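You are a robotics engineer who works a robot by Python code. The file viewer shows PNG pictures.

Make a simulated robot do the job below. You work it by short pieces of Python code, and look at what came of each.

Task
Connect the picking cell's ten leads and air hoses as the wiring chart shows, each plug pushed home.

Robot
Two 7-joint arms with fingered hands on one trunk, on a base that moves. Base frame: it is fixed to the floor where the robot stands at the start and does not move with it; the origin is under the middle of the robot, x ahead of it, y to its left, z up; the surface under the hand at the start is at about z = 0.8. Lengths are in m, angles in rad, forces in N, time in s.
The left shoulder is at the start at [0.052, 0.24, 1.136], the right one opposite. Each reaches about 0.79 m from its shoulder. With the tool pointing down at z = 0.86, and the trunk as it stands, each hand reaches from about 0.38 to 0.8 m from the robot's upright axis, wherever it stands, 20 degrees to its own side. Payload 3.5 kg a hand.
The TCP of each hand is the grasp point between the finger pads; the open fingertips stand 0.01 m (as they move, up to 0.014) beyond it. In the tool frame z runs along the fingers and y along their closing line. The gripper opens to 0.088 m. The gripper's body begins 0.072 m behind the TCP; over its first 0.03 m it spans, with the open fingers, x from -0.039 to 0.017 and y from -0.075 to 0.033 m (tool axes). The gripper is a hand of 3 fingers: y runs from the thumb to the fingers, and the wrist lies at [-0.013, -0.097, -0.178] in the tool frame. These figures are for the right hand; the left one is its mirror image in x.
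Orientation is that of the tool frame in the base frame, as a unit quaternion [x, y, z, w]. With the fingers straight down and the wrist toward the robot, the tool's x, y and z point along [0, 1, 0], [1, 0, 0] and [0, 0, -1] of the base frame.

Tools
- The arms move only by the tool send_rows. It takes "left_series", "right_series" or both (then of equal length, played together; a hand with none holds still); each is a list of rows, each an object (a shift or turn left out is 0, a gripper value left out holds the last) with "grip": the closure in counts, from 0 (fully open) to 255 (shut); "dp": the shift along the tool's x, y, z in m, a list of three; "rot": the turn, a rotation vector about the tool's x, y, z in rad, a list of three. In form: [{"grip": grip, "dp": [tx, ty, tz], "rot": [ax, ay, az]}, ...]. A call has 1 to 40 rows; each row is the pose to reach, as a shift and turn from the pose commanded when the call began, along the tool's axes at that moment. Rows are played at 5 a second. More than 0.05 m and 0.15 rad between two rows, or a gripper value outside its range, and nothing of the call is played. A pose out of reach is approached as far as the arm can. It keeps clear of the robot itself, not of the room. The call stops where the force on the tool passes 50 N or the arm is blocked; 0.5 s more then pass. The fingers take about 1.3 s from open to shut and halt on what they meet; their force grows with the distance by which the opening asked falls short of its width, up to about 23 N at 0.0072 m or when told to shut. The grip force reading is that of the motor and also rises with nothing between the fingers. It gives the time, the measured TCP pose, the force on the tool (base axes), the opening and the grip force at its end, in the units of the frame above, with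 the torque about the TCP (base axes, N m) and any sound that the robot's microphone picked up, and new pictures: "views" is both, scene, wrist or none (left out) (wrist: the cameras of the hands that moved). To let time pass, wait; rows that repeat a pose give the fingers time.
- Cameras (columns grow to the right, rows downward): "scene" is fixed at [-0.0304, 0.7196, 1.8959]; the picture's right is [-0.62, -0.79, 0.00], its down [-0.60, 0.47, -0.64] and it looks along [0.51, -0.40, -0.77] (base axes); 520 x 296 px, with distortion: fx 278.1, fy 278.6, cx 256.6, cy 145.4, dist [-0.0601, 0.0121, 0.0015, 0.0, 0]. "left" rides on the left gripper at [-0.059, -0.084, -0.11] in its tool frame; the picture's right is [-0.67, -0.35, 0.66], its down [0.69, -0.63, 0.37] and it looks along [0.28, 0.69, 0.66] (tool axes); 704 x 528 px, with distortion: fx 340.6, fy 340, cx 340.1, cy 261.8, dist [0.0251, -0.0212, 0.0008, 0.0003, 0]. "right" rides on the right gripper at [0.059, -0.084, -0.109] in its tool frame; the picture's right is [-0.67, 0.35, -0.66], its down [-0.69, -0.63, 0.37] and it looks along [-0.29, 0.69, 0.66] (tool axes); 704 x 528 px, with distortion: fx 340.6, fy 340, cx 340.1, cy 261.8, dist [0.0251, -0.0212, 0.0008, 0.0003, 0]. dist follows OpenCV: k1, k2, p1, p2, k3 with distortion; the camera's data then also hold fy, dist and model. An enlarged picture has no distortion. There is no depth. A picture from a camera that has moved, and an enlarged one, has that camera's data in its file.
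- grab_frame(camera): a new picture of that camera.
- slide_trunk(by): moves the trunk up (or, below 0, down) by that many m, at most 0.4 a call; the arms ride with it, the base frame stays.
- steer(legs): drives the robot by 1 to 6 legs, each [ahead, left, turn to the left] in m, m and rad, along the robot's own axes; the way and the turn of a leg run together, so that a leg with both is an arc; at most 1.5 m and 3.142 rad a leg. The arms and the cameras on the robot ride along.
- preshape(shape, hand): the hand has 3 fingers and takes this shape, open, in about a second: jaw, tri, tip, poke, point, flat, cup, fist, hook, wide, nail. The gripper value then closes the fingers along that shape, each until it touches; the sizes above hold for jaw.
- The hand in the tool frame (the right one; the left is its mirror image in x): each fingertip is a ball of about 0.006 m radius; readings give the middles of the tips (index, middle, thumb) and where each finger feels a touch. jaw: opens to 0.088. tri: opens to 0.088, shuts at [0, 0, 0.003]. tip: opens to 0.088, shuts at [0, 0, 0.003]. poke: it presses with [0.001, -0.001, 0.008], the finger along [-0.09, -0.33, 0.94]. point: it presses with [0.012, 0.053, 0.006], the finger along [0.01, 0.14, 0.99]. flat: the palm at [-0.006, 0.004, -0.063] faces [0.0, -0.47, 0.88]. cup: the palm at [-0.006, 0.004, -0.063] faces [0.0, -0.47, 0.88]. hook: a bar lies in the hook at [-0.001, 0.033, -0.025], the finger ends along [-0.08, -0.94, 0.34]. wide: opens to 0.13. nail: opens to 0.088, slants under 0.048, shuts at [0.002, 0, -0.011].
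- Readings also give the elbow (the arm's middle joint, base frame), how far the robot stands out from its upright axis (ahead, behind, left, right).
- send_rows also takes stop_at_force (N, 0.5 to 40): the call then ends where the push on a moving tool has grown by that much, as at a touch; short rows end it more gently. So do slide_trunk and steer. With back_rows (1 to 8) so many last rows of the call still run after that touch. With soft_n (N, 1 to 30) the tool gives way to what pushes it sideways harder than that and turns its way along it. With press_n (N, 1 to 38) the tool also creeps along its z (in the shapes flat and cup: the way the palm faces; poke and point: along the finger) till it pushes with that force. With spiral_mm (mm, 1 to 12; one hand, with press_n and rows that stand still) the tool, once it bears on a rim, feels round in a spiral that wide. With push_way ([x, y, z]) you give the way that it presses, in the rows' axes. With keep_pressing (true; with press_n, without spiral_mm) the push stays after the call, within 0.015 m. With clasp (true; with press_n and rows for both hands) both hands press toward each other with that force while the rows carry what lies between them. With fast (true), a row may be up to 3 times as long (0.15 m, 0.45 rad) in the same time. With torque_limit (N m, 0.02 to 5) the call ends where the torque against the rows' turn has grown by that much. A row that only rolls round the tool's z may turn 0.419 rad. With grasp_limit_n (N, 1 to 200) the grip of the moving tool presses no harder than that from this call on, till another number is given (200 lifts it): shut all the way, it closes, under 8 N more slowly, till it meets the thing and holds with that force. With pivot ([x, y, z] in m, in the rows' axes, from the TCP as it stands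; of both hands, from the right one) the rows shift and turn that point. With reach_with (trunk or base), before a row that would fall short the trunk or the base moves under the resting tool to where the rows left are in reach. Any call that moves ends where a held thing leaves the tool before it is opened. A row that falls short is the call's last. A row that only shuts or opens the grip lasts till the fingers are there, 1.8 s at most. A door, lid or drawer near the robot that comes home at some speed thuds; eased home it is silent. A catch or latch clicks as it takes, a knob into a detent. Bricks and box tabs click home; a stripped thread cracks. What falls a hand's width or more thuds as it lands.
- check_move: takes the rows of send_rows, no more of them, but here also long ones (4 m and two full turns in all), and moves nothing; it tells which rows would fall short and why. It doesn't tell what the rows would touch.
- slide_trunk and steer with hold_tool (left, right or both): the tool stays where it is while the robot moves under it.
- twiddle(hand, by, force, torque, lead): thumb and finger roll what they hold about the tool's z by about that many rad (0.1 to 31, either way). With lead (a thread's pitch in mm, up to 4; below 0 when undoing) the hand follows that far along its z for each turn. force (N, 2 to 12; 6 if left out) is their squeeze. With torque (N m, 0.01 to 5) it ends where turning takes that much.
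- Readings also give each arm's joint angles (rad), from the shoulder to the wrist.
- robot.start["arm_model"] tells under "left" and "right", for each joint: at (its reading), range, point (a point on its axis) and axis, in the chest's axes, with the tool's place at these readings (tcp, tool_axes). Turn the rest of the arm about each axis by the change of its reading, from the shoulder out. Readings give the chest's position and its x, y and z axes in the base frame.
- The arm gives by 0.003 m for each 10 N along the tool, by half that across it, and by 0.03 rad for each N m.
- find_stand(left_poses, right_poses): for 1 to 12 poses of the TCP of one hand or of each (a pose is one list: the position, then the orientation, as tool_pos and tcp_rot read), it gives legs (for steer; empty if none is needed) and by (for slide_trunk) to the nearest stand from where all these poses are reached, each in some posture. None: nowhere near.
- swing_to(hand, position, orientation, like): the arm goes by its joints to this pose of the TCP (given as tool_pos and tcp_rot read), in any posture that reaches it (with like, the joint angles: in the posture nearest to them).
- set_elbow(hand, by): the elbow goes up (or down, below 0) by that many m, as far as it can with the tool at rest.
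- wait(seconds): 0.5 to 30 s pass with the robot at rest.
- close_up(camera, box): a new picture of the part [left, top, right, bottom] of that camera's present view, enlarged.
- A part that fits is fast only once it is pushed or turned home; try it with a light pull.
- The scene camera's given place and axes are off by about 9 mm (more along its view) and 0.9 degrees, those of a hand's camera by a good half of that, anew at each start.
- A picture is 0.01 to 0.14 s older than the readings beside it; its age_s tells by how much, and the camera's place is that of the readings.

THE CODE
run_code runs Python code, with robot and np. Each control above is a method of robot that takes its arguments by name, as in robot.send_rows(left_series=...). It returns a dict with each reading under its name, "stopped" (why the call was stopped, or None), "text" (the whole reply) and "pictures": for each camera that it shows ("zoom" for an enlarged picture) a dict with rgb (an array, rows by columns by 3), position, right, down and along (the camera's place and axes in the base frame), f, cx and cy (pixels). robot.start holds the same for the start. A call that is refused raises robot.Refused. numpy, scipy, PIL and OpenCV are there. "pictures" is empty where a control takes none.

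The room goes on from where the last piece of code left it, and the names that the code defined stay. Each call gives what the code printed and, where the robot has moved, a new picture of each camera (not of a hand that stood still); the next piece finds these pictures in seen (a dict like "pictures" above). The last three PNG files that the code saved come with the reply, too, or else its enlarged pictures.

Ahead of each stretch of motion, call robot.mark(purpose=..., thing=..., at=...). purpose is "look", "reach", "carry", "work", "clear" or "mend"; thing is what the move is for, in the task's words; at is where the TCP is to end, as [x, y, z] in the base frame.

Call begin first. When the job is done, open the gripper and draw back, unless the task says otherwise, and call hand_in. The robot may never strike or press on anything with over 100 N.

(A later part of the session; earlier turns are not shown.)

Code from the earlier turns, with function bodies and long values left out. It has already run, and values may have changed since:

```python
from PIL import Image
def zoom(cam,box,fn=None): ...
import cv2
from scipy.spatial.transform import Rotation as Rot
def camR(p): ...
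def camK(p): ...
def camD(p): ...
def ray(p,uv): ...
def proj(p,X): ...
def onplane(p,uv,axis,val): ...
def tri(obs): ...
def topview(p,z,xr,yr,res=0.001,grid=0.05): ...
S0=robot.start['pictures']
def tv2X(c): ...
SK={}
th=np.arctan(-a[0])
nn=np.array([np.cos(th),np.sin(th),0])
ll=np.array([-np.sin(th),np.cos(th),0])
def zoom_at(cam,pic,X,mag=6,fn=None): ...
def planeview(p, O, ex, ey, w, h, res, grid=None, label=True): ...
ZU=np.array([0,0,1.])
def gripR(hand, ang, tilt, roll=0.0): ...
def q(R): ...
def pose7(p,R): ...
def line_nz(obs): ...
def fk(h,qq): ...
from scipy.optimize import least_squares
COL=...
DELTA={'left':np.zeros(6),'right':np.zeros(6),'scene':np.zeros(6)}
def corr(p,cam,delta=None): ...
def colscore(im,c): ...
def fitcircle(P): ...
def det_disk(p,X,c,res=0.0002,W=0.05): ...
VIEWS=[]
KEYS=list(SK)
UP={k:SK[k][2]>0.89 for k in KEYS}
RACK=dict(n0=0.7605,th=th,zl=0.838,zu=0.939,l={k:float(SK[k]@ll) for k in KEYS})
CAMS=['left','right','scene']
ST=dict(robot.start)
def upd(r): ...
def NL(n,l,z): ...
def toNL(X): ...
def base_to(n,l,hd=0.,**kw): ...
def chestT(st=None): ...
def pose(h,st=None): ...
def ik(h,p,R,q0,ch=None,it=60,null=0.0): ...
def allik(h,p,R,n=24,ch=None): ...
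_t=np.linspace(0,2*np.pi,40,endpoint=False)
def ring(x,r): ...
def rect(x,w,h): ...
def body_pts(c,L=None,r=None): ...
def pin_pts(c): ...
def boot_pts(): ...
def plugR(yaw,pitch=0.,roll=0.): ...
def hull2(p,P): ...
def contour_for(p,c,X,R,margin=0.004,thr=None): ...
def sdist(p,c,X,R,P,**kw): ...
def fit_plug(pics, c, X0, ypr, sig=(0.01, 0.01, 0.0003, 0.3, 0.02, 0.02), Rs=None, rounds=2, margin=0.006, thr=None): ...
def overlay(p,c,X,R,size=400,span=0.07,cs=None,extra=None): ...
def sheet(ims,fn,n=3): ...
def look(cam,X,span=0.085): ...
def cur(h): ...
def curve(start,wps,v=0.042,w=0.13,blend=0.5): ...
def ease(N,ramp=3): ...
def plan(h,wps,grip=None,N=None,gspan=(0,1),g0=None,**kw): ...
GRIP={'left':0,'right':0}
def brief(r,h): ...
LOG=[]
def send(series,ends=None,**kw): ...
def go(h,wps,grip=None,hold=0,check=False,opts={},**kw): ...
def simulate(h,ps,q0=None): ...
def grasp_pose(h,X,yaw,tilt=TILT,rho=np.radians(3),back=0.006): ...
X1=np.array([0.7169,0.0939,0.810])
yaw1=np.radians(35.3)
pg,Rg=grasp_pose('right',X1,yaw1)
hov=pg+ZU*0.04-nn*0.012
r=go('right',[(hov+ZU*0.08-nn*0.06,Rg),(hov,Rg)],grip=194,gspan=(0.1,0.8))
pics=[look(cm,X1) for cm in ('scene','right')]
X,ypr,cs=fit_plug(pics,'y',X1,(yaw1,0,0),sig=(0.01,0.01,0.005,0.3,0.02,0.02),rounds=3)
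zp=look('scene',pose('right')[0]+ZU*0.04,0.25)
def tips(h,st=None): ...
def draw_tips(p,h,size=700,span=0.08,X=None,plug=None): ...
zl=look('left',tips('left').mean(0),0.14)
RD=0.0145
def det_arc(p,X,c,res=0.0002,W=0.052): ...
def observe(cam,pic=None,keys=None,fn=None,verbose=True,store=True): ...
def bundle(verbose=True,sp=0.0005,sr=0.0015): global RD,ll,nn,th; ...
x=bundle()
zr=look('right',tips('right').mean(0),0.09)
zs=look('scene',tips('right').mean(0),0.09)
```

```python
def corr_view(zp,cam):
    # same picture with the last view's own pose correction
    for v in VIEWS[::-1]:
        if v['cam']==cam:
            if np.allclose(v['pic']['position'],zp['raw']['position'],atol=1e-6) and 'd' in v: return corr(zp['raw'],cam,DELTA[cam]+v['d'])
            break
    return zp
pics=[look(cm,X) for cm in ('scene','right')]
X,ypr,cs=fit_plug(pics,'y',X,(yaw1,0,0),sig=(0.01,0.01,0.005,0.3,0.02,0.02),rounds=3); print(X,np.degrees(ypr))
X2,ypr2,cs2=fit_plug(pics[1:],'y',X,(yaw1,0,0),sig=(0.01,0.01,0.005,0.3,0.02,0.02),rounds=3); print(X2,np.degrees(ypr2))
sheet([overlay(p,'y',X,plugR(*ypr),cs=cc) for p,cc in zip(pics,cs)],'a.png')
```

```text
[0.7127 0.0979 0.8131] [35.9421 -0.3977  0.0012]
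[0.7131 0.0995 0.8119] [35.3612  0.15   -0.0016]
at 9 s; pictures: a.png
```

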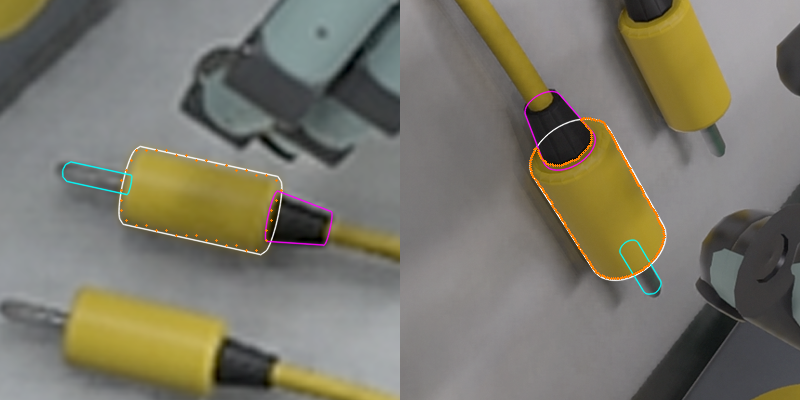

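```python
def rows_to(h,poses,grips=None):
    st=cur(h); rows=[]
    for i,(p,R) in enumerate(poses):
        r={'dp':[float(x) for x in st[1].T@(p-st[0])],'rot':[float(x) for x in Rot.from_matrix(st[1].T@R).as_rotvec()]}
        if grips is not None and grips[i] is not None: r['grip']=float(grips[i])
        rows.append(r)
    return rows
X1=np.array([0.7129,0.0985,0.8126]); yaw1=np.radians(35.4)
pg,Rg=grasp_pose('right',X1,yaw1)
_,ps=plan('right',[(pg+ZU*0.018,Rg),(pg+ZU*0.004,Rg)],v=0.012)
ps+=[(pg+ZU*d,Rg) for d in np.arange(0.003,-0.0041,-0.001)]
r=send({'right':rows_to('right',ps)},{'right':(pg,Rg)},stop_at_force=2.0); print(r['text'])
zr=look('right',tips('right').mean(0),0.09); zs=look('scene',tips('right').mean(0),0.09)
sheet([draw_tips(zr,'right',500),draw_tips(zs,'right',500)],'a.png'); print(tips('right'))
```

```text
right t 12.3 stop None NL [ 0.7085 -0.0824  0.8118] F [-0.5 -0.5 -0.2] w 0.0215 gf 0.0 elbow [ 0.49 -0.41  0.9 ] q [ 1.43  0.74 -0.75  1.5   1.98 -1.32 -0.84]
   > right joints allow a turn about the tool's z of: [2.793, -3.316]
   err [-1.2 -0.5 -4.5] [-1.4 -0.7 -0.2]
clock: 12.3
left_tool_pos: [0.3743, 0.5052, 1.1281]
left_tcp_rot: [0.611, 0.786, -0.075, -0.058]
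left_ft_force: [0.0, 1.0, -0.4]
left_ft_torque: [-0.05, -0.05, 0.02]
left_width: 0.0878
left_gripper_force: 0.1
left_shape: jaw
left_fingertips: [[-0.0045, 0.0495, 0.0018], [0.0094, 0.0495, 0.0023], [-0.0008, -0.0497, 0.0012]]
left_joint angles: [-0.11, 1.929, 1.377, 1.452, 2.897, -2.667, 1.368]
left_elbow: [0.1285, 0.4921, 1.097]
right_tool_pos: [0.707, 0.0943, 0.8118]
right_tcp_rot: [-0.289, 0.926, 0.097, 0.223]
right_ft_force: [-0.4, -0.6, -0.2]
right_ft_torque: [-0.01, 0.01, -0.01]
right_width: 0.0215
right_gripper_force: 0.0
right_shape: jaw
right_fingertips: [[0.0051, 0.0161, 0.0031], [-0.0083, 0.0177, 0.003], [-0.0004, -0.0167, 0.0022]]
right_joint angles: [1.433, 0.735, -0.75, 1.503, 1.983, -1.319, -0.843]
right_elbow: [0.574, -0.2803, 0.9025]
right joints allow a turn about the tool's z of: [2.793, -3.316]
trunk travel left (down, up): [-0.088, 0.367]
robot x, y, heading: [0.0918, -0.0477, 0.255]
stands out: [0.654, 0.261, 0.576, 0.42]
chest position: [0.1697, -0.024, 0.9895]
chest axes: [[0.9061, 0.2303, -0.355], [-0.2467, 0.9691, -0.0012], [0.3438, 0.0886, 0.9349]]
[[0.6951 0.1059 0.8075]
 [0.7039 0.1137 0.8139]
 [0.7177 0.0816 0.8092]]
at 12 s; pictures: scene, right, a.png
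```

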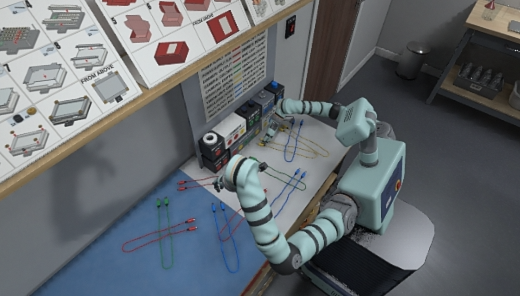

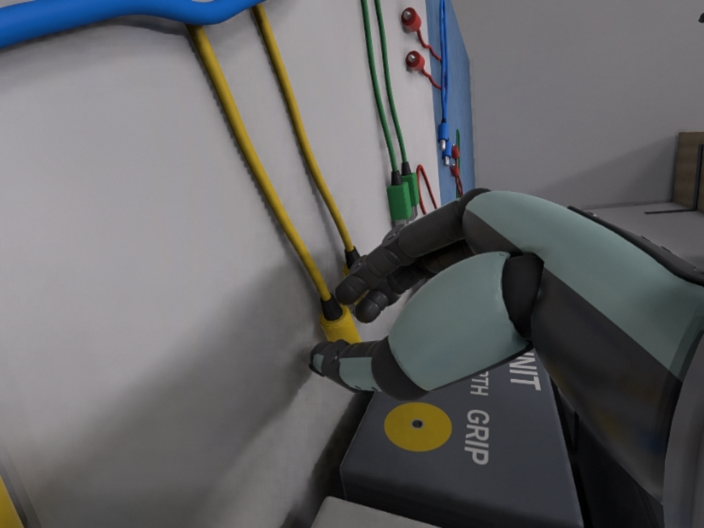

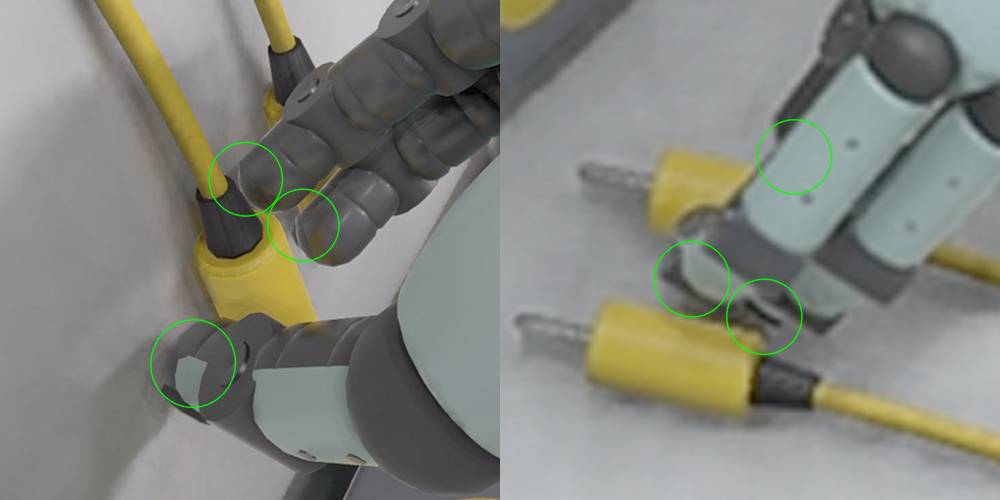

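```python
for r_,pic in ((robot.start,S0['right']),(ST,seen['right']),(ST,zr['raw']),(LOG[0],VIEWS[8]['pic'])):
    p,R=pose('right',r_); print((np.array(pic['position'])-p)@R, np.round(camR(pic)@R,4).ravel())
r=robot.grab_frame(camera='right'); print(r['text'], r.keys())
observe('right',fn='b.png'); x=bundle(); print(np.round(x[43:].reshape(-1,6)*1000,2))
```

```text
[ 0.0594 -0.0841 -0.108 ] [-0.6702  0.3483 -0.6554 -0.6847 -0.6309  0.3649 -0.2864  0.6933  0.6613]
[ 0.06   -0.0861 -0.1098] [-0.67    0.3471 -0.6562 -0.6852 -0.6293  0.3667 -0.2857  0.6953  0.6594]
[ 0.06   -0.0861 -0.1098] [-0.67    0.3471 -0.6562 -0.6852 -0.6293  0.3667 -0.2857  0.6953  0.6594]
[ 0.0605 -0.0851 -0.1083] [-0.6712  0.3473 -0.6549 -0.684  -0.6307  0.3665 -0.2858  0.694   0.6609]
taken dict_keys(['stopped', 'text', 'taken', 'pictures'])
right V_GRIP 24 r 14.55 off l,z [-0.07 -0.41]
left [-0.36  0.52  3.72  3.73 -1.79  4.21] sd [1.3 1.1 1.8 2.1 1.4 2. ]
right [ 0.74 -0.48 -3.93  2.38 -5.76 -0.56] sd [1.6 0.7 1.5 2.1 1.3 1.8]
scene [ -2.    -2.65   4.26   8.3    0.97 -10.42] sd [2.4 2.2 2.2 1.5 1.8 2.1]
rack [0.7556 0.2484 0.8438 0.9435] 14.23 l(V_GRIP) -0.0833 RD 0.01455 sd [0.54 2.58 2.09 2.05 1.87]
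rms [('l', 0.02), ('r', 0.04), ('s', 0.06), ('l', 0.04), ('r', 0.03), ('l', 0.03), ('r', 0.03), ('s', 0.08), ('r', 0.03), ('l', 0.05), ('r', 0.02)]
view shifts [0.36 0.96 1.34 1.41 1.74 1.32]
[[ 0.17 -0.21 -0.16  1.27  0.38 -0.03]
 [ 0.16  0.65 -0.91 -0.56 -0.05 -1.32]
 [-0.36 -0.13  0.09  0.53 -0.61 -0.33]
 [-0.17  0.12  1.34 -1.04 -1.74  0.66]
 [-0.04  0.22  0.1  -0.83  0.4   0.21]
 [-0.13 -0.96  0.15  0.4   0.24  0.79]
 [-0.01  0.02 -0.35  1.41  0.77 -0.07]
 [ 0.21  0.13  0.06 -0.68 -0.29  0.39]
 [ 0.16 -0.01 -0.04  0.    0.24 -0.17]]
at 12 s; pictures: b.png
```

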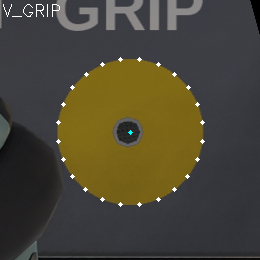

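```python
MS={'left':[],'right':[]}
def note_mount(h,st,pic):
    p,R=pose(h,st); m=((np.array(pic['position'])-p)@R,camR(pic)@R)
    if not any(np.allclose(m[0],a[0],atol=1e-6) for a in MS[h]): MS[h].append(m)
def mount(h):
    pr=np.array([0.059,-0.084,-0.109]) if h=='right' else np.array([-0.059,-0.084,-0.110])
    return (sum(m[0] for m in MS[h])+6*pr)/(len(MS[h])+6),Rot.from_matrix([m[1] for m in MS[h]]).mean().as_matrix()
for h in('left','right'): note_mount(h,robot.start,S0[h])
note_mount('right',LOG[0],VIEWS[8]['pic']); note_mount('right',ST,seen['right']); note_mount('left',ST,VIEWS[9]['pic'])
print(MS['left'],mount('left'),mount('right'))
def campose(h,pic):
    pic=pic.get('raw',pic); mp,mR=mount(h); R=camR(pic).T@mR; return np.array(pic['position'])-R@mp,R
def tips(h,pic=None):
    p,R=pose(h) if pic is None else campose(h,pic); return p+np.array(ST[h+'_fingertips'])@R.T
def draw_tips(p,h,size=700,span=0.08,X=None,own=True,ret=False):
    T=tips(h,p if own else None); X=T.mean(0) if X is None else X
    uv=proj(p,X)[0]; ppm=p['f']/np.linalg.norm(X-p['position']); k=size/(span*ppm)
    M=np.array([[k,0,size/2-k*uv[0]],[0,k,size/2-k*uv[1]]]); im=cv2.warpAffine(p['rgb'],M,(size,size),flags=cv2.INTER_CUBIC)
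    im=(255*(im/255.)**0.6).astype(np.uint8); f=lambda V:((V*k+M[:,2])*16).round().astype(np.int32)
    for t in T:
        d=t-p['position']; d/=np.linalg.norm(d); e1=np.cross(d,ZU); e1/=np.linalg.norm(e1); e2=np.cross(d,e1)
        cv2.polylines(im,[f(proj(p,t+0.006*(np.outer(np.cos(_t),e1)+np.outer(np.sin(_t),e2))))],True,(0,255,0),1,cv2.LINE_AA,4)
    return im
ims=[]
for h in ('right','left'):
    for i in range(3):
        zp=look(h,tips(h)[i],0.04); ims.append(draw_tips(zp,h,400,0.04,tips(h,zp)[i]))
sheet(ims,'a.png')
```

```text
[(array([-0.0567, -0.083 , -0.1085]), array([[-0.6712, -0.35  ,  0.6534],
       [ 0.6848, -0.6301,  0.366 ],
       [ 0.2837,  0.6931,  0.6626]])), (array([-0.0566, -0.0839, -0.1094]), array([[-0.6711, -0.3484,  0.6544],
       [ 0.6851, -0.6288,  0.3678],
       [ 0.2833,  0.6951,  0.6607]]))] (array([-0.0584, -0.0839, -0.1097]), array([[-0.6712, -0.3492,  0.6539],
       [ 0.685 , -0.6295,  0.3669],
       [ 0.2835,  0.6941,  0.6617]])) (array([ 0.0593, -0.0844, -0.1089]), array([[-0.6704,  0.3476, -0.6555],
       [-0.6847, -0.6303,  0.366 ],
       [-0.286 ,  0.6942,  0.6605]]))
at 12 s; pictures: a.png
```

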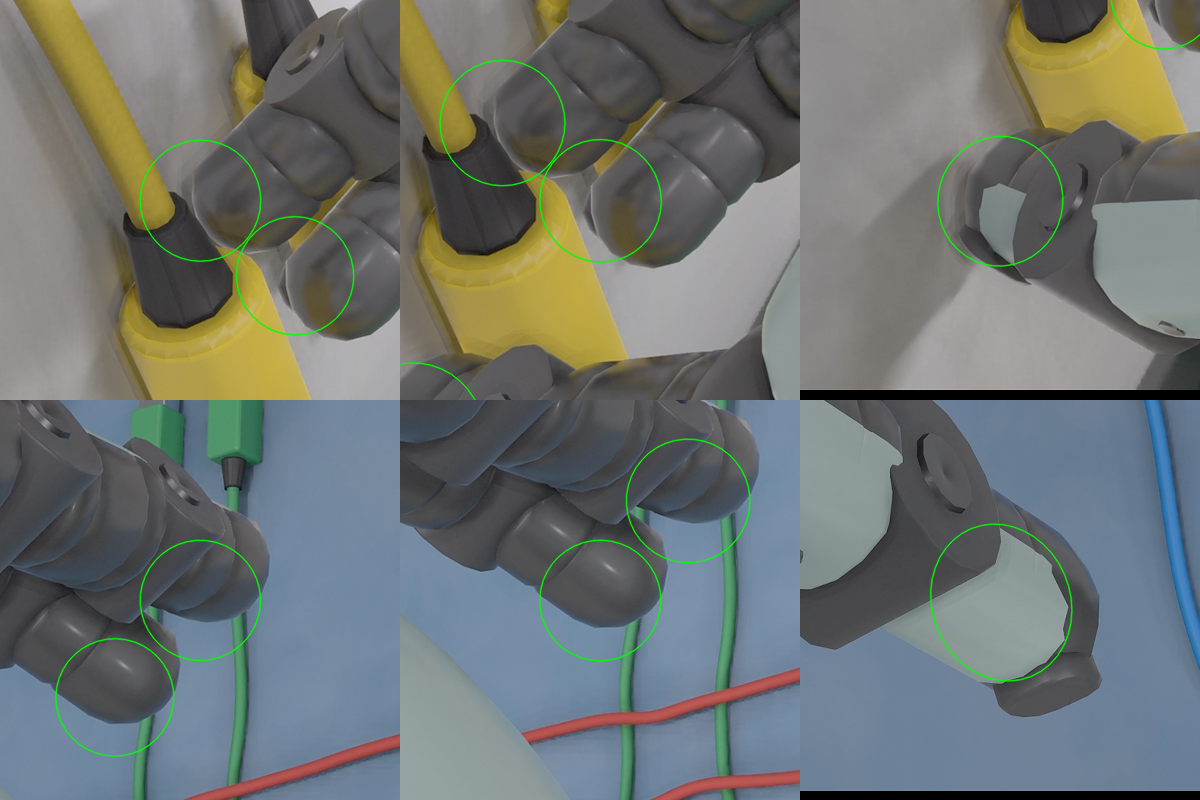

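```python
# anchors: nominal camera-frame point and the ray on which it is seen
ANCH=[]
def add_anchor(h,off_px):
    X=tips(h).mean(0) if h=='right' else tips(h)[:2].mean(0)
    zp=look(h,X,0.04); T=tips(h,zp); X=T.mean(0) if h=='right' else T[:2].mean(0)
    ppm=zp['f']/np.linalg.norm(X-zp['position']); k=400/(0.04*ppm)
    o,d=ray(zp,proj(zp,X)[0]+np.array(off_px)/k)
    ANCH.append((h,camR(zp['raw'])@(X-zp['raw']['position']),camR(zp)@d,0.001))
add_anchor('right',(38,-3)); add_anchor('left',(24,-24))
import inspect
def bundle(verbose=True,sp=0.0005,sr=0.0015):
    global nn,ll,th,RD
    hv=[i for i,v in enumerate(VIEWS) if v['cam']!='scene']
    x0=np.r_[np.concatenate([DELTA[c] for c in CAMS]),RACK['n0'],RACK['th'],RACK['zl'],RACK['zu'],[RACK['l'][k] for k in KEYS],RD,np.concatenate([VIEWS[i].get('d',np.zeros(6)) for i in hv])]
    pre=[]
    for v in VIEWS:
        A=v.get('arcs',{})
        pre.append((camR(v['pic']),np.array(v['pic']['position']),np.array([KEYS.index(k) for k in v['obs']],int),np.array(list(v['obs'].values())).reshape(-1,3),
           np.array([KEYS.index(k) for k in A for _ in A[k]],int),np.vstack(list(A.values())) if A else None))
    up=np.array([UP[k] for k in KEYS])
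    def pts(x):
        n0,t,zl,zu=x[18:22]; n=np.array([np.cos(t),np.sin(t),0]); l=np.array([-np.sin(t),np.cos(t),0])
        return n0*n+x[22:42,None]*l+np.where(up,zu,zl)[:,None]*ZU,n
    def res(x,split=False):
        P,n=pts(x); out=[]; per=[]
        for i,v in enumerate(VIEWS):
            R,o,idx,u,ia,ua=pre[i]; ci=CAMS.index(v['cam']); d=x[6*ci:6*ci+6].copy()
            if i in hv: j=43+6*hv.index(i); d=d+x[j:j+6]
            Rd=Rot.from_rotvec(d[3:]).as_matrix()
            if len(idx):
                c=((P[idx]-o)@R.T-d[:3])@Rd; dist=np.linalg.norm(c,axis=1,keepdims=True)
                e=(c/dist-u)*dist; per.append(e.ravel()); out.append((e/(0.00008+0.00015*dist)).ravel())
            else:
                oc=o+R.T@d[:3]; D=ua@Rd.T@R; s=(x[18]-oc@n)/(D@n); Q=oc+D*s[:,None]
                e=np.linalg.norm(Q-P[ia],axis=1)-x[42]; per.append(e); out.append(e/(0.00008+0.0006*s))
        an=[]
        for h,c,u,s in ANCH:
            d=x[6*CAMS.index(h):][:6]; c=(c-d[:3])@Rot.from_rotvec(d[3:]).as_matrix(); e=c-u*np.linalg.norm(c); an.append(e); out.append(e/s)
        if split: return per,an
        for ci in range(3):
            s=(0.003,0.006) if ci<2 else (0.007,0.011)
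            out.append(x[6*ci:6*ci+3]/s[0]); out.append(x[6*ci+3:6*ci+6]/s[1])
        vv=x[43:].reshape(-1,6); out.append((vv[:,:3]/sp).ravel()); out.append((vv[:,3:]/sr).ravel())
        return np.concatenate(out)
    r=least_squares(res,x0,x_scale=1e-3,loss='soft_l1',f_scale=2.0,max_nfev=25); x=r.x
    for ci,c in enumerate(CAMS): DELTA[c]=x[6*ci:6*ci+6]
    for j,i in enumerate(hv): VIEWS[i]['d']=x[43+6*j:49+6*j]
    RACK.update(n0=x[18],th=x[19],zl=x[20],zu=x[21],l=dict(zip(KEYS,x[22:42]))); RD=x[42]
    th=x[19]; nn=np.array([np.cos(th),np.sin(th),0]); ll=np.array([-np.sin(th),np.cos(th),0])
    for k,p in zip(KEYS,pts(x)[0]): SK[k]=p
    if verbose:
        sd=np.sqrt(np.diag(np.linalg.pinv(r.jac.T@r.jac))); per,an=res(x,True)
        for ci,c in enumerate(CAMS): print(c,np.round(DELTA[c]*1000,2),'sd',np.round(sd[6*ci:6*ci+6]*1000,1))
        print('rack',x[18:22],round(np.degrees(th),2),'l(V_GRIP)',round(RACK['l']['V_GRIP'],4),'RD',round(RD,5),'sd',np.round(sd[18:23]*1000,2),'cost',round(r.cost,1))
        print('rms max',max(round(float(np.sqrt((e**2).mean()))*1000,2) for e in per),'anchors',np.round(np.array(an)*1000,1).tolist())
        print('view shifts rms',np.round(np.sqrt((x[43:].reshape(-1,6)**2).mean(0))*1000,2))
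    return x
x=bundle()
X=X1-ZU*0.004
pics=[look(cm,X) for cm in ('scene','right')]
X,ypr,cs=fit_plug(pics,'y',X,(yaw1,0,0),sig=(0.004,0.004,0.004,0.05,0.02,0.02),rounds=3,margin=0.004); print(X,np.degrees(ypr))
Rp=plugR(*ypr); print((tips('right',pics[1])-X)@Rp*1000)
sheet([overlay(p,'y',X,Rp,cs=cc) for p,cc in zip(pics,cs)]+[draw_tips(pics[1],'right',400,0.07)],'a.png')
```

```text
left [-0.78  2.19  5.75  4.48 -1.66  5.68] sd [1.  0.8 1.3 2.  1.4 1.9]
right [-1.51 -0.69 -2.46  0.76 -5.86  0.7 ] sd [1.  0.6 1.  2.  1.3 1.7]
scene [-4.23 -1.29  3.79  7.66  1.91 -8.97] sd [2.3 1.9 1.9 1.4 1.7 1.9]
rack [0.7562 0.2463 0.8408 0.9408] 14.11 l(V_GRIP) -0.081 RD 0.01459 sd [0.5  2.36 1.24 1.2  1.71] cost 28.2
rms max 0.08 anchors [[-1.4, 0.5, -0.1], [-2.1, 0.8, -0.1]]
view shifts rms [0.19 0.43 0.63 0.74 0.68 0.63]
[0.7128 0.0989 0.81  ] [34.3257  0.1715  0.0104]
[[-11.832   14.2073  -1.9591]
 [ -0.0592  15.7101   4.4652]
 [ -6.7419 -18.6287  -0.2886]]
at 12 s; pictures: a.png
```

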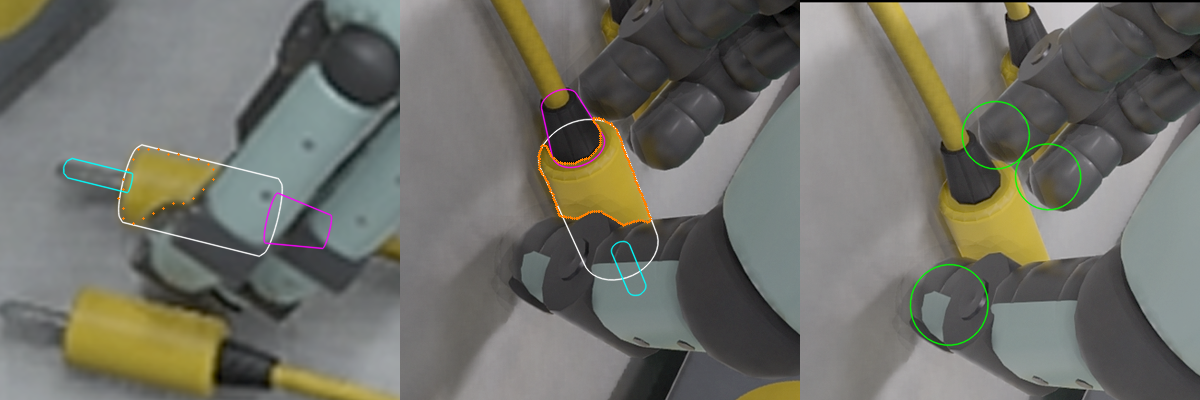

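```python
def best(h,pic=None):
    pic=pic or robot.grab_frame(camera=h)['pictures'][h]; note_mount(h,ST,pic.get('raw',pic))
    p1,R1=campose(h,pic); p2,R2=pose(h)
    return 0.7*p1+0.3*p2,Rot.from_matrix([R1,R2]).mean([0.6,0.4]).as_matrix()
def rel(h,moves,grips=None):
    # moves: list of (shift in base axes, rotvec in base axes or None)
    R=pose(h)[1]; rows=[]
    for i,m in enumerate(moves):
        d,w=m if isinstance(m,tuple) else (m,None)
        r={'dp':[float(x) for x in R.T@d]}
        if w is not None: r['rot']=[float(x) for x in R.T@w]
        if grips is not None and grips[i] is not None: r['grip']=float(grips[i])
        rows.append(r)
    return rows
d=Rp@np.array([0.003,0.0015,0.0003])
r=send({'right':rel('right',[d*0.6,d,d,d,d,d],[194,198,210,225,255,255])}); print(r['text'])
pics=[look(cm,X) for cm in ('scene','right')]
X,ypr,cs=fit_plug(pics,'y',X,ypr,sig=(0.004,0.004,0.004,0.15,0.15,0.02),rounds=3,margin=0.004); print(X,np.degrees(ypr))
Rp=plugR(*ypr); print((tips('right',pics[1])-X)@Rp*1000)
sheet([overlay(p,'y',X,Rp,cs=cc) for p,cc in zip(pics,cs)]+[draw_tips(pics[1],'right',400,0.07)],'a.png')
```

```text
right t 14.4 stop None NL [ 0.7101 -0.0784  0.8144] F [-0.5  0.   4.6] w 0.0097 gf 22.9 elbow [ 0.49 -0.41  0.9 ] q [ 1.44  0.73 -0.75  1.49  1.98 -1.32 -0.85]
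   > left_mean force: [-0.44, 0.11, -0.19]
   > right_mean force: [-0.29, 0.42, 1.93]
   > right_touch: [[0.0032, 0.0063, 0.0026], [-0.0053, 0.0069, 0.0093], [-0.0007, -0.0036, 0.0048]]
   > right joints allow a turn about the tool's z of: [2.793, -3.316]
clock: 14.4
left_tool_pos: [0.3735, 0.5043, 1.1288]
left_tcp_rot: [0.611, 0.786, -0.075, -0.057]
left_ft_force: [-0.1, -0.9, 0.3]
left_mean force: [-0.44, 0.11, -0.19]
left_ft_torque: [-0.01, -0.04, -0.01]
left_width: 0.0878
left_gripper_force: 0.1
left_shape: jaw
left_fingertips: [[-0.0045, 0.0495, 0.0018], [0.0094, 0.0495, 0.0023], [-0.0008, -0.0497, 0.0012]]
left_joint angles: [-0.11, 1.929, 1.377, 1.452, 2.896, -2.663, 1.365]
left_elbow: [0.1285, 0.4921, 1.097]
right_tool_pos: [0.7078, 0.0971, 0.8144]
right_tcp_rot: [-0.289, 0.925, 0.099, 0.224]
right_ft_force: [-0.5, -0.1, 4.6]
right_mean force: [-0.29, 0.42, 1.93]
right_ft_torque: [0.01, 0.0, 0.04]
right_width: 0.0097
right_gripper_force: 22.9
right_shape: jaw
right_fingertips: [[0.0031, 0.0083, 0.0016], [-0.008, 0.0087, 0.0026], [-0.0026, -0.0043, 0.0008]]
right_touch: [[0.0032, 0.0063, 0.0026], [-0.0053, 0.0069, 0.0093], [-0.0007, -0.0036, 0.0048]]
right_joint angles: [1.442, 0.726, -0.75, 1.489, 1.984, -1.321, -0.846]
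right_elbow: [0.5746, -0.2791, 0.902]
right joints allow a turn about the tool's z of: [2.793, -3.316]
trunk travel left (down, up): [-0.088, 0.367]
robot x, y, heading: [0.0918, -0.0477, 0.255]
stands out: [0.655, 0.261, 0.576, 0.417]
chest position: [0.1699, -0.0253, 0.9903]
chest axes: [[0.9066, 0.2304, -0.3536], [-0.2468, 0.9691, -0.0012], [0.3424, 0.0884, 0.9354]]
[0.7088 0.094  0.8122] [50.4211 -4.8628 -0.0946]
[[ 1.069  11.6569  0.6174]
 [10.606   9.1726  5.8371]
 [ 2.0288 -1.8737  3.4267]]
at 15 s; pictures: scene, right, a.png
```

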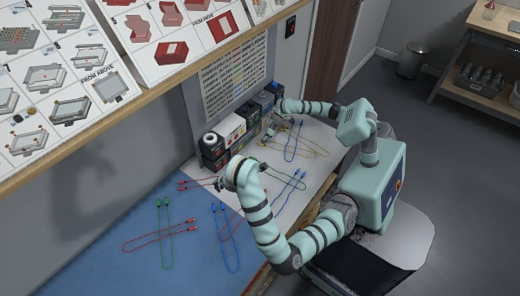

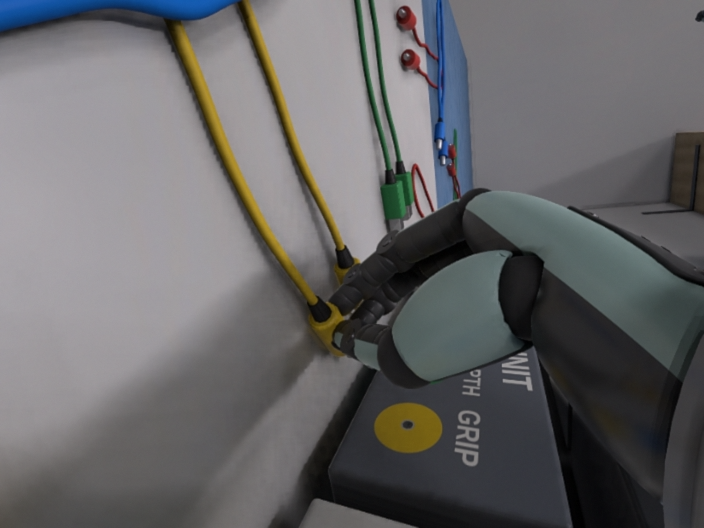

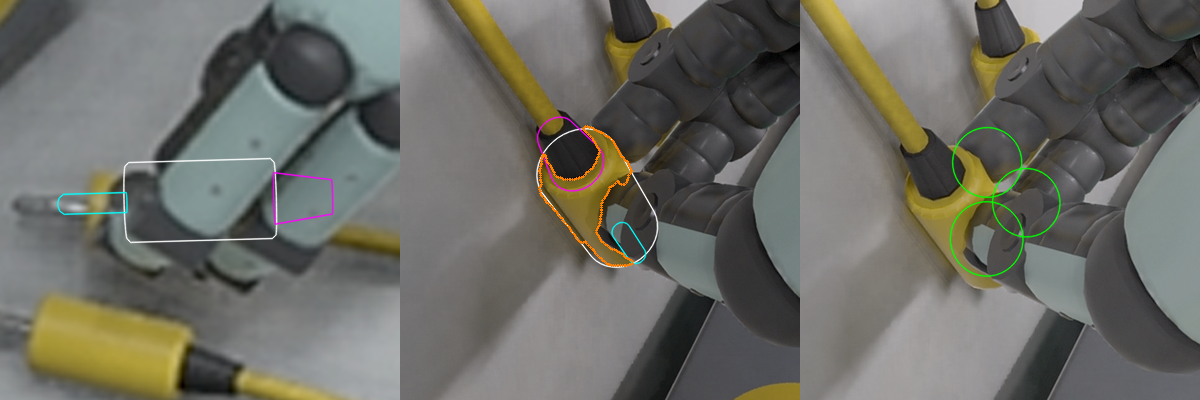

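```python
zr=look('right',tips('right').mean(0),0.06); zs=look('scene',tips('right').mean(0),0.09)
Image.fromarray((255*(zr['rgb']/255.)**0.6).astype(np.uint8)).save('a.png')
Image.fromarray((255*(zs['rgb']/255.)**0.7).astype(np.uint8)).resize((1300,740),Image.BICUBIC).save('b.png')
```

```text
at 15 s; pictures: a.png, b.png
```

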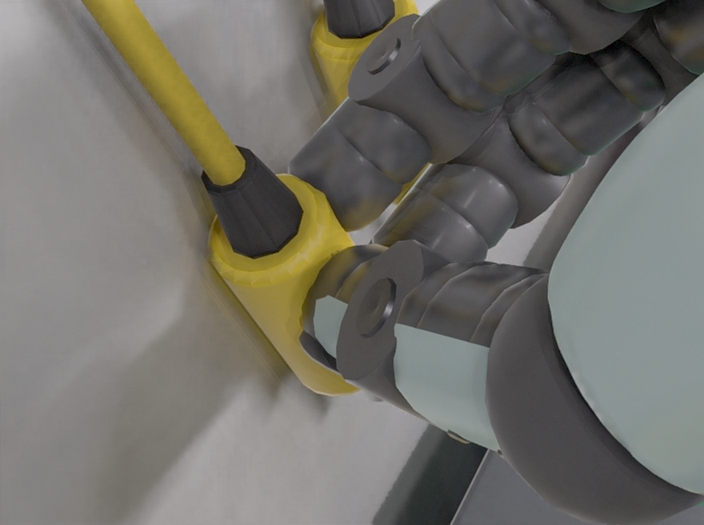

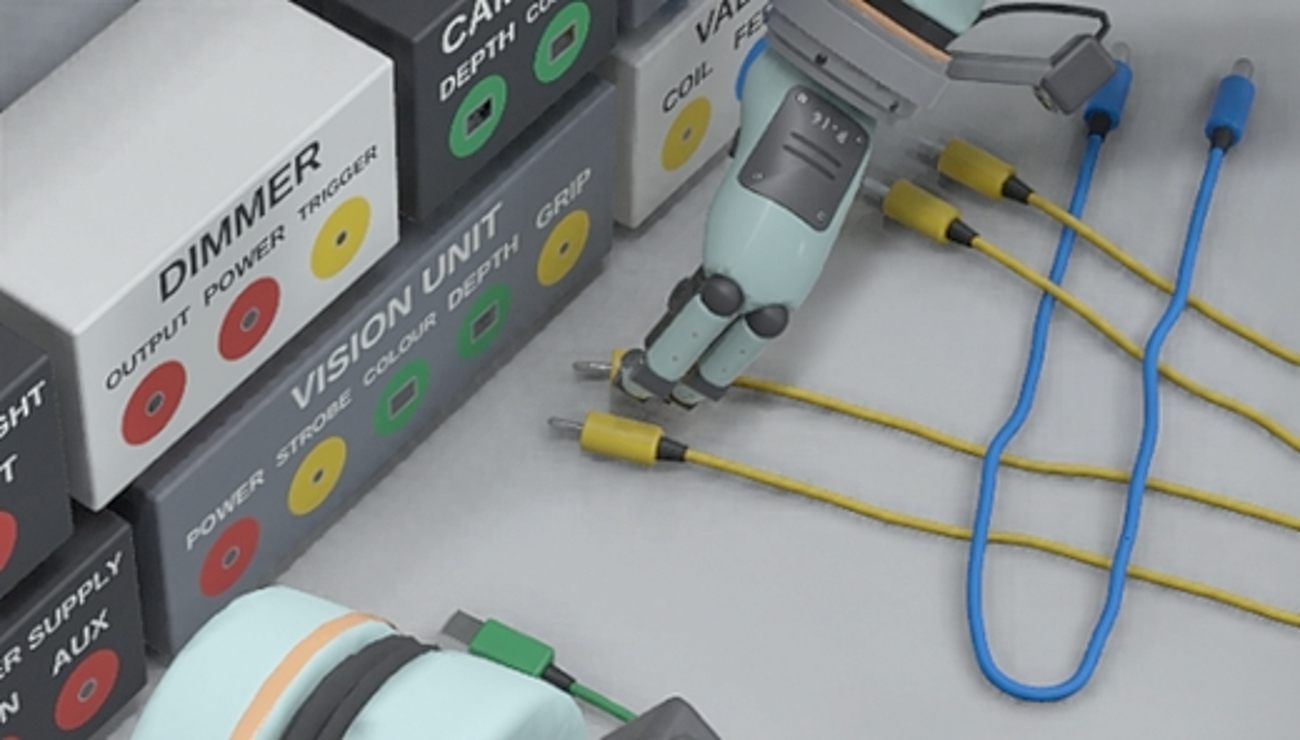

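```python
tipuv=np.array([572,366])*zs['rgb'].shape[1]/1300
for z in (0.808,0.810,0.8125):
    T=onplane(zs,tipuv,2,z); yw=np.radians(48); X0=T-0.0258*np.array([np.cos(yw),np.sin(yw),0])
    X,ypr,cs=fit_plug([zr],'y',X0,(yw,0,0),sig=(0.004,0.004,0.0001,0.2,0.01,0.02),rounds=3,margin=0.005); Rp=plugR(*ypr)
    print(z,X,np.degrees(ypr),'tip miss',(X+Rp@[0.0258,0,0]-T)*1000)
    p,R=best('right',zr); print(' tips',np.round((p+np.array(ST['right_fingertips'])@R.T-X)@Rp*1000,1).tolist()); print(' touch',np.round((p+np.array(ST['right_touch'])@R.T-X)@Rp*1000,1).tolist())
    if z==0.81: sheet([overlay(zr,'y',X,Rp,500,0.06,cs=cs[0]),overlay(zs,'y',X,Rp,500,0.08)],'a.png')
```

```text
0.808 [0.7107 0.1012 0.808 ] [43.9956 -0.1628 -0.2226] tip miss [-0.3175 -0.2205 -0.0436]
 tips [[-6.2, 7.8, 4.4], [4.0, 6.4, 8.8], [-3.5, -5.5, 7.1]]
 touch [[-6.1, 5.8, 3.4], [4.6, 4.9, 1.6], [-3.1, -4.6, 2.7]]
0.81 [0.7097 0.0978 0.81  ] [47.3152 -0.1588  0.2465] tip miss [-1.002  -3.7092 -0.0479]
 tips [[-2.5, 9.8, 2.4], [7.5, 7.8, 6.8], [-0.6, -3.7, 5.2]]
 touch [[-2.5, 7.8, 1.3], [8.0, 6.3, -0.5], [-0.2, -2.8, 0.8]]
0.8125 [0.7086 0.0936 0.8125] [50.1244 -0.1855  0.0319] tip miss [-1.3043 -8.372  -0.0759]
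 tips [[1.8, 11.7, -0.1], [11.8, 9.2, 4.4], [3.1, -1.9, 2.7]]
 touch [[1.7, 9.7, -1.1], [12.2, 7.7, -2.9], [3.5, -1.0, -1.7]]
at 15 s; pictures: a.png
```

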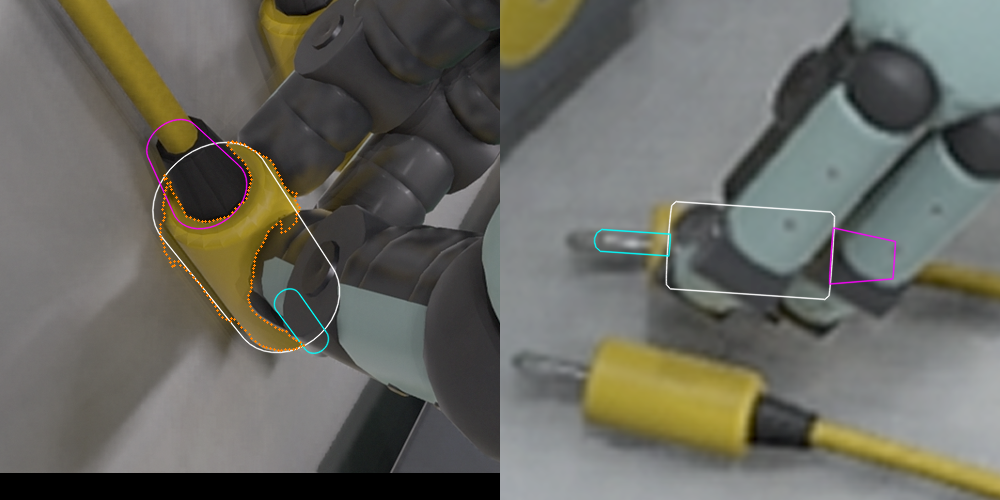

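```python
robot.mark(purpose='mend',thing='yellow lead plug',at=[0.708,0.098,0.809])
r=send({'right':rel('right',[np.zeros(3)]*2,[194,194])}); print(ST['right_fingertips'])
r=send({'right':rel('right',[-ZU*d for d in np.arange(0.001,0.0111,0.001)])},stop_at_force=2.5); print(ST['right_fingertips']); print(tips('right'))
zr=look('right',tips('right').mean(0),0.06); zs=look('scene',tips('right').mean(0),0.09)
X,ypr,cs=fit_plug([zr,zs],'y',np.array([0.7107,0.1012,0.808]),(np.radians(44),0,0),sig=(0.004,0.004,0.001,0.2,0.01,0.02),rounds=3,margin=0.005,thr=0.45); Rp=plugR(*ypr); print(X,np.degrees(ypr))
p,R=best('right',zr); print(p,' tips',np.round((p+np.array(ST['right_fingertips'])@R.T-X)@Rp*1000,1).tolist())
sheet([overlay(zr,'y',X,Rp,500,0.06,cs=cs[0]),overlay(zs,'y',X,Rp,500,0.08),draw_tips(zr,'right',500,0.06)],'a.png')
```

```text
right t 16.1 stop None NL [ 0.7106 -0.0788  0.8151] F [-0.  -0.2  0.6] w 0.0208 gf 0.0 elbow [ 0.49 -0.41  0.9 ] q [ 1.44  0.73 -0.75  1.49  1.99 -1.32 -0.84]
   > left_mean force: [-0.13, 0.18, 0.05]
   > right_mean force: [0.39, 0.05, 3.04]
   > right joints allow a turn about the tool's z of: [2.793, -3.316]
[[0.0052, 0.0173, 0.0036], [-0.0091, 0.0151, 0.0027], [-0.0002, -0.0186, 0.0029]]
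right t 17.2 stop stopped in row 3 (right hand): the force on the tool changed by as much as was asked; the commanded pose now lies on the row's line, as far along as the tool got NL [ 0.712  -0.0796  0.8122] F [-0.7  0.8  0.1] w 0.0207 gf 0.0 elbow [ 0.49 -0.41  0.9 ] q [ 1.44  0.72 -0.75  1.48  1.98 -1.32 -0.85]
   > right joints allow a turn about the tool's z of: [2.793, -3.316]
   > stopped in row 3 (right hand): the force on the tool changed by as much as was asked; the commanded pose now lies on the row's line, as far along as the tool got
[[0.0052, 0.0173, 0.0036], [-0.0091, 0.0151, 0.0027], [-0.0002, -0.0186, 0.0029]]
[[0.6973 0.109  0.8075]
 [0.7088 0.114  0.8149]
 [0.7218 0.0823 0.8087]]
[0.7124 0.1007 0.8104] [39.5141 -0.0084 -0.0341]
[0.7094 0.0975 0.8121]  tips [[-6.0, 17.2, -3.0], [6.0, 13.8, 4.4], [-4.1, -19.0, -1.8]]
at 17 s; pictures: scene, right, a.png
```

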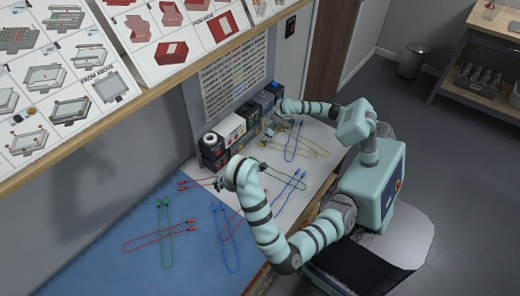

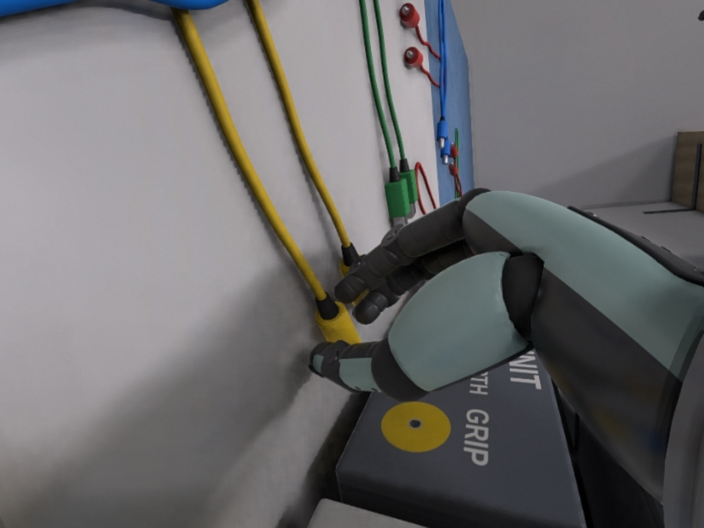

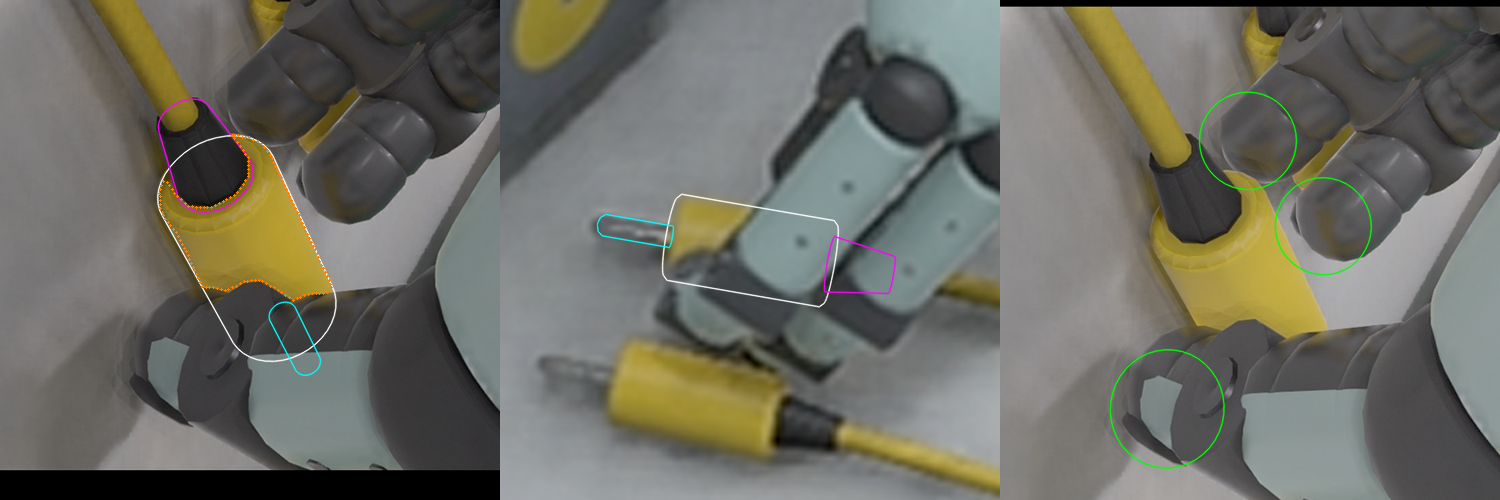

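```python
X1=X.copy(); yaw1=ypr[0]
T2=np.radians(40)
Rg=gripR('right',np.radians(38),T2); hov=X1+ZU*0.04-nn*0.025
robot.mark(purpose='mend',thing='yellow lead plug',at=[float(v) for v in hov])
p0,R0_=pose('right')
r=go('right',[(p0+ZU*0.02,R0_),(hov,Rg)],v=0.02)
r=upd(robot.preshape(shape='tip',hand='right')); GRIP['right']=0; print(r['text'])
zs=look('scene',tips('right').mean(0)+ZU*0.02,0.12); Image.fromarray((255*(zs['rgb']/255.)**0.7).astype(np.uint8)).resize((1300,740),Image.BICUBIC).save('b.png')
```

```text
right t 18.4 stop None NL [ 0.6891 -0.0758  0.8494] F [1.  0.4 0. ] w 0.0207 gf 0.1 elbow [ 0.48 -0.43  0.9 ] q [ 1.4   0.8  -0.7   1.74  1.82 -1.23 -0.83]
   > right joints allow a turn about the tool's z of: [2.269, -3.665]
   err [-1.4  0.3 -1. ] [-4.5  0.7 -1.6]
clock: 19.3
left_tool_pos: [0.3749, 0.5054, 1.1271]
left_tcp_rot: [0.611, 0.786, -0.075, -0.058]
left_ft_force: [-0.6, -0.1, 0.6]
left_ft_torque: [0.01, -0.02, 0.03]
left_width: 0.0878
left_gripper_force: 0.0
left_shape: jaw
left_fingertips: [[-0.0045, 0.0495, 0.0018], [0.0094, 0.0495, 0.0023], [-0.0008, -0.0497, 0.0012]]
left_joint angles: [-0.11, 1.93, 1.377, 1.452, 2.897, -2.667, 1.367]
left_elbow: [0.1285, 0.4921, 1.097]
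right_tool_pos: [0.6871, 0.0943, 0.8492]
right_tcp_rot: [-0.306, 0.889, 0.109, 0.323]
right_ft_force: [1.0, 0.4, 0.5]
right_ft_torque: [-0.01, 0.02, -0.02]
right_width: 0.0754
right_gripper_force: 0.0
right_shape: tip
right_fingertips: [[0.0002, 0.0487, 0.0025], [-0.0066, -0.0032, -0.0378], [-0.0002, -0.0497, 0.0008]]
right_joint angles: [1.398, 0.798, -0.702, 1.735, 1.819, -1.23, -0.827]
right_elbow: [0.5688, -0.3017, 0.9006]
trunk travel left (down, up): [-0.085, 0.37]
robot x, y, heading: [0.0918, -0.0477, 0.255]
stands out: [0.643, 0.261, 0.576, 0.438]
chest position: [0.1706, -0.026, 0.9892]
chest axes: [[0.9061, 0.2303, -0.3549], [-0.2467, 0.9691, -0.0011], [0.3436, 0.0886, 0.9349]]
at 19 s; pictures: scene, right, b.png
```

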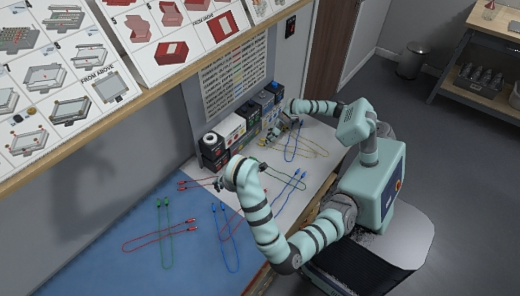

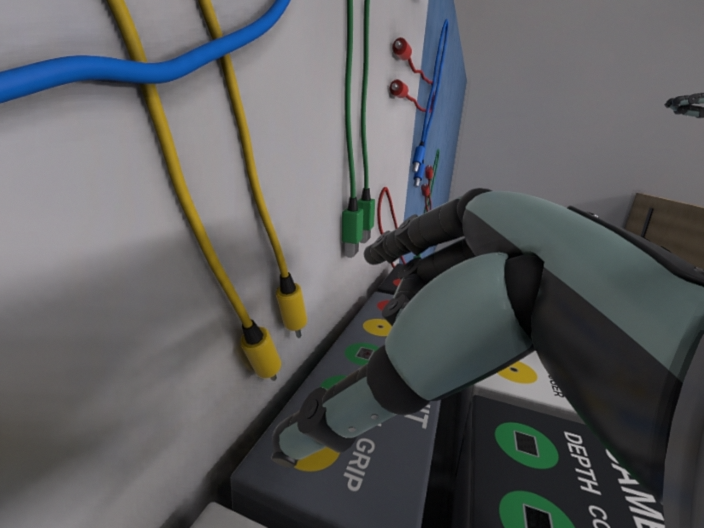

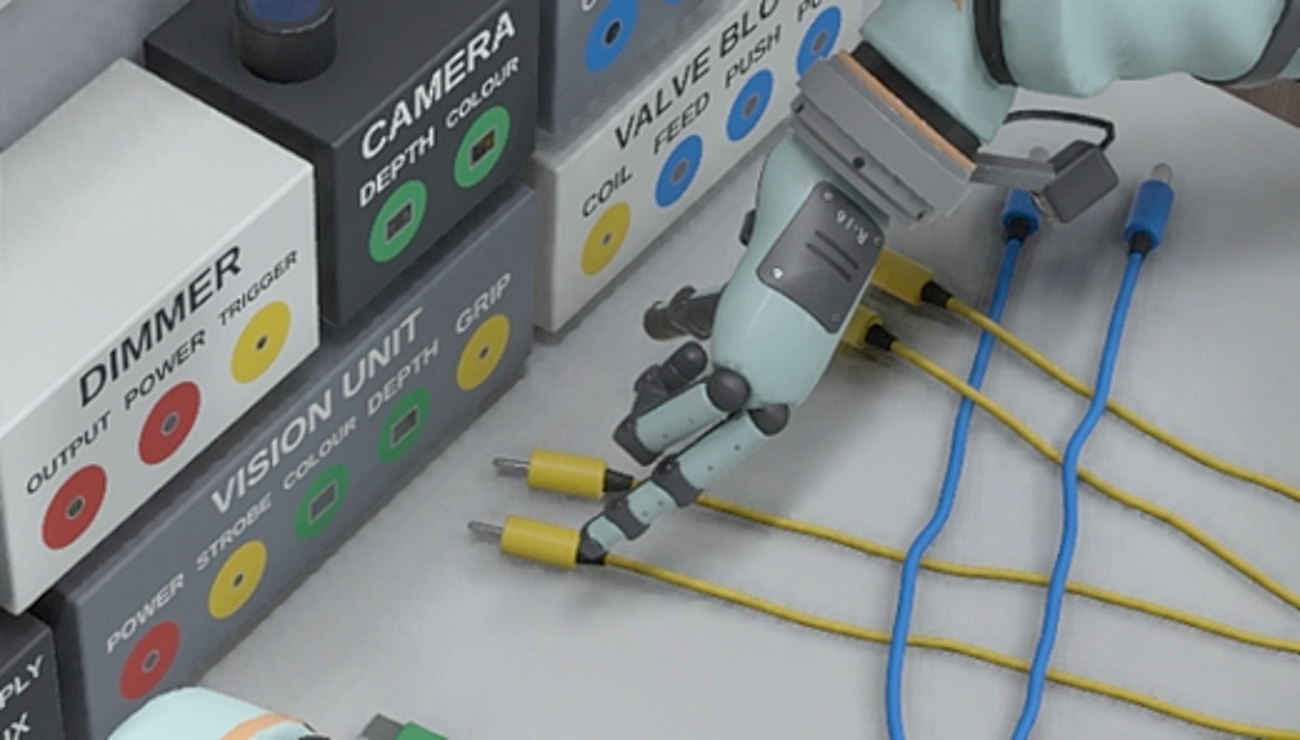

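```python
observe('right'); x=bundle()
ims=[]
for nm,X0,yw in (('Y1b',X1,yaw1),('Y1a',np.array([0.693,0.126,0.81]),np.radians(35))):
    pics=[corr_view(look(cm,X0),cm) for cm in ('right','scene')]
    X,ypr,cs=fit_plug(pics,'y',X0,(yw,0,0),sig=(0.006,0.006,0.004,0.2,0.01,0.02),rounds=3,margin=0.005,thr=0.45); print(nm,X,np.degrees(ypr))
    Xb,yprb,_=fit_plug(pics[:1],'y',X,ypr,sig=(0.006,0.006,0.004,0.2,0.01,0.02),rounds=2,margin=0.004,thr=0.45); print('  own only',Xb,np.degrees(yprb))
    ims+=[overlay(p,'y',X,plugR(*ypr),cs=cc) for p,cc in zip(pics,cs)]
    if nm=='Y1b': X1,yaw1=X,ypr[0]
sheet(ims,'a.png',4)
```

```text
right PS_AUX 7 r 14.54 off l,z [ 0.02 -0.72]
right D_TRIG 14 r 14.41 off l,z [ 0.4  -0.78]
right V_POW 8 r 14.64 off l,z [ 0.19 -0.49]
right V_STR 14 r 14.53 off l,z [ 0.43 -0.54]
right V_COL 15 r 14.51 off l,z [ 0.66 -0.54]
right C_DEP 24 r 14.53 off l,z [ 0.75 -0.74]
left [-1.13  2.42  5.6   5.14 -1.44  5.78] sd [0.9 0.7 1.3 1.8 1.3 1.6]
right [-1.44 -0.7  -3.07  0.72 -5.08  0.63] sd [0.9 0.6 0.9 1.8 1.  1.4]
scene [-4.69 -0.98  3.32  8.05  2.3  -8.64] sd [2.1 1.8 1.8 1.3 1.5 1.7]
rack [0.7561 0.246  0.8412 0.9411] 14.1 l(V_GRIP) -0.0809 RD 0.01459 sd [0.46 2.   1.16 1.13 1.5 ] cost 31.7
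rms max 0.08 anchors [[-1.6, 0.4, -0.0], [-1.8, 0.7, -0.1]]
view shifts rms [0.19 0.41 0.68 0.71 0.73 0.67]
Y1b [0.7123 0.1002 0.8107] [42.5281 -0.0361  0.0177]
  own only [0.7141 0.1039 0.8082] [40.4074  0.0337  0.0592]
Y1a [0.6928 0.1265 0.8106] [36.8568 -0.0299  0.1194]
  own only [0.6942 0.1313 0.8083] [34.9627  0.0489  0.13  ]
at 19 s; pictures: a.png
```

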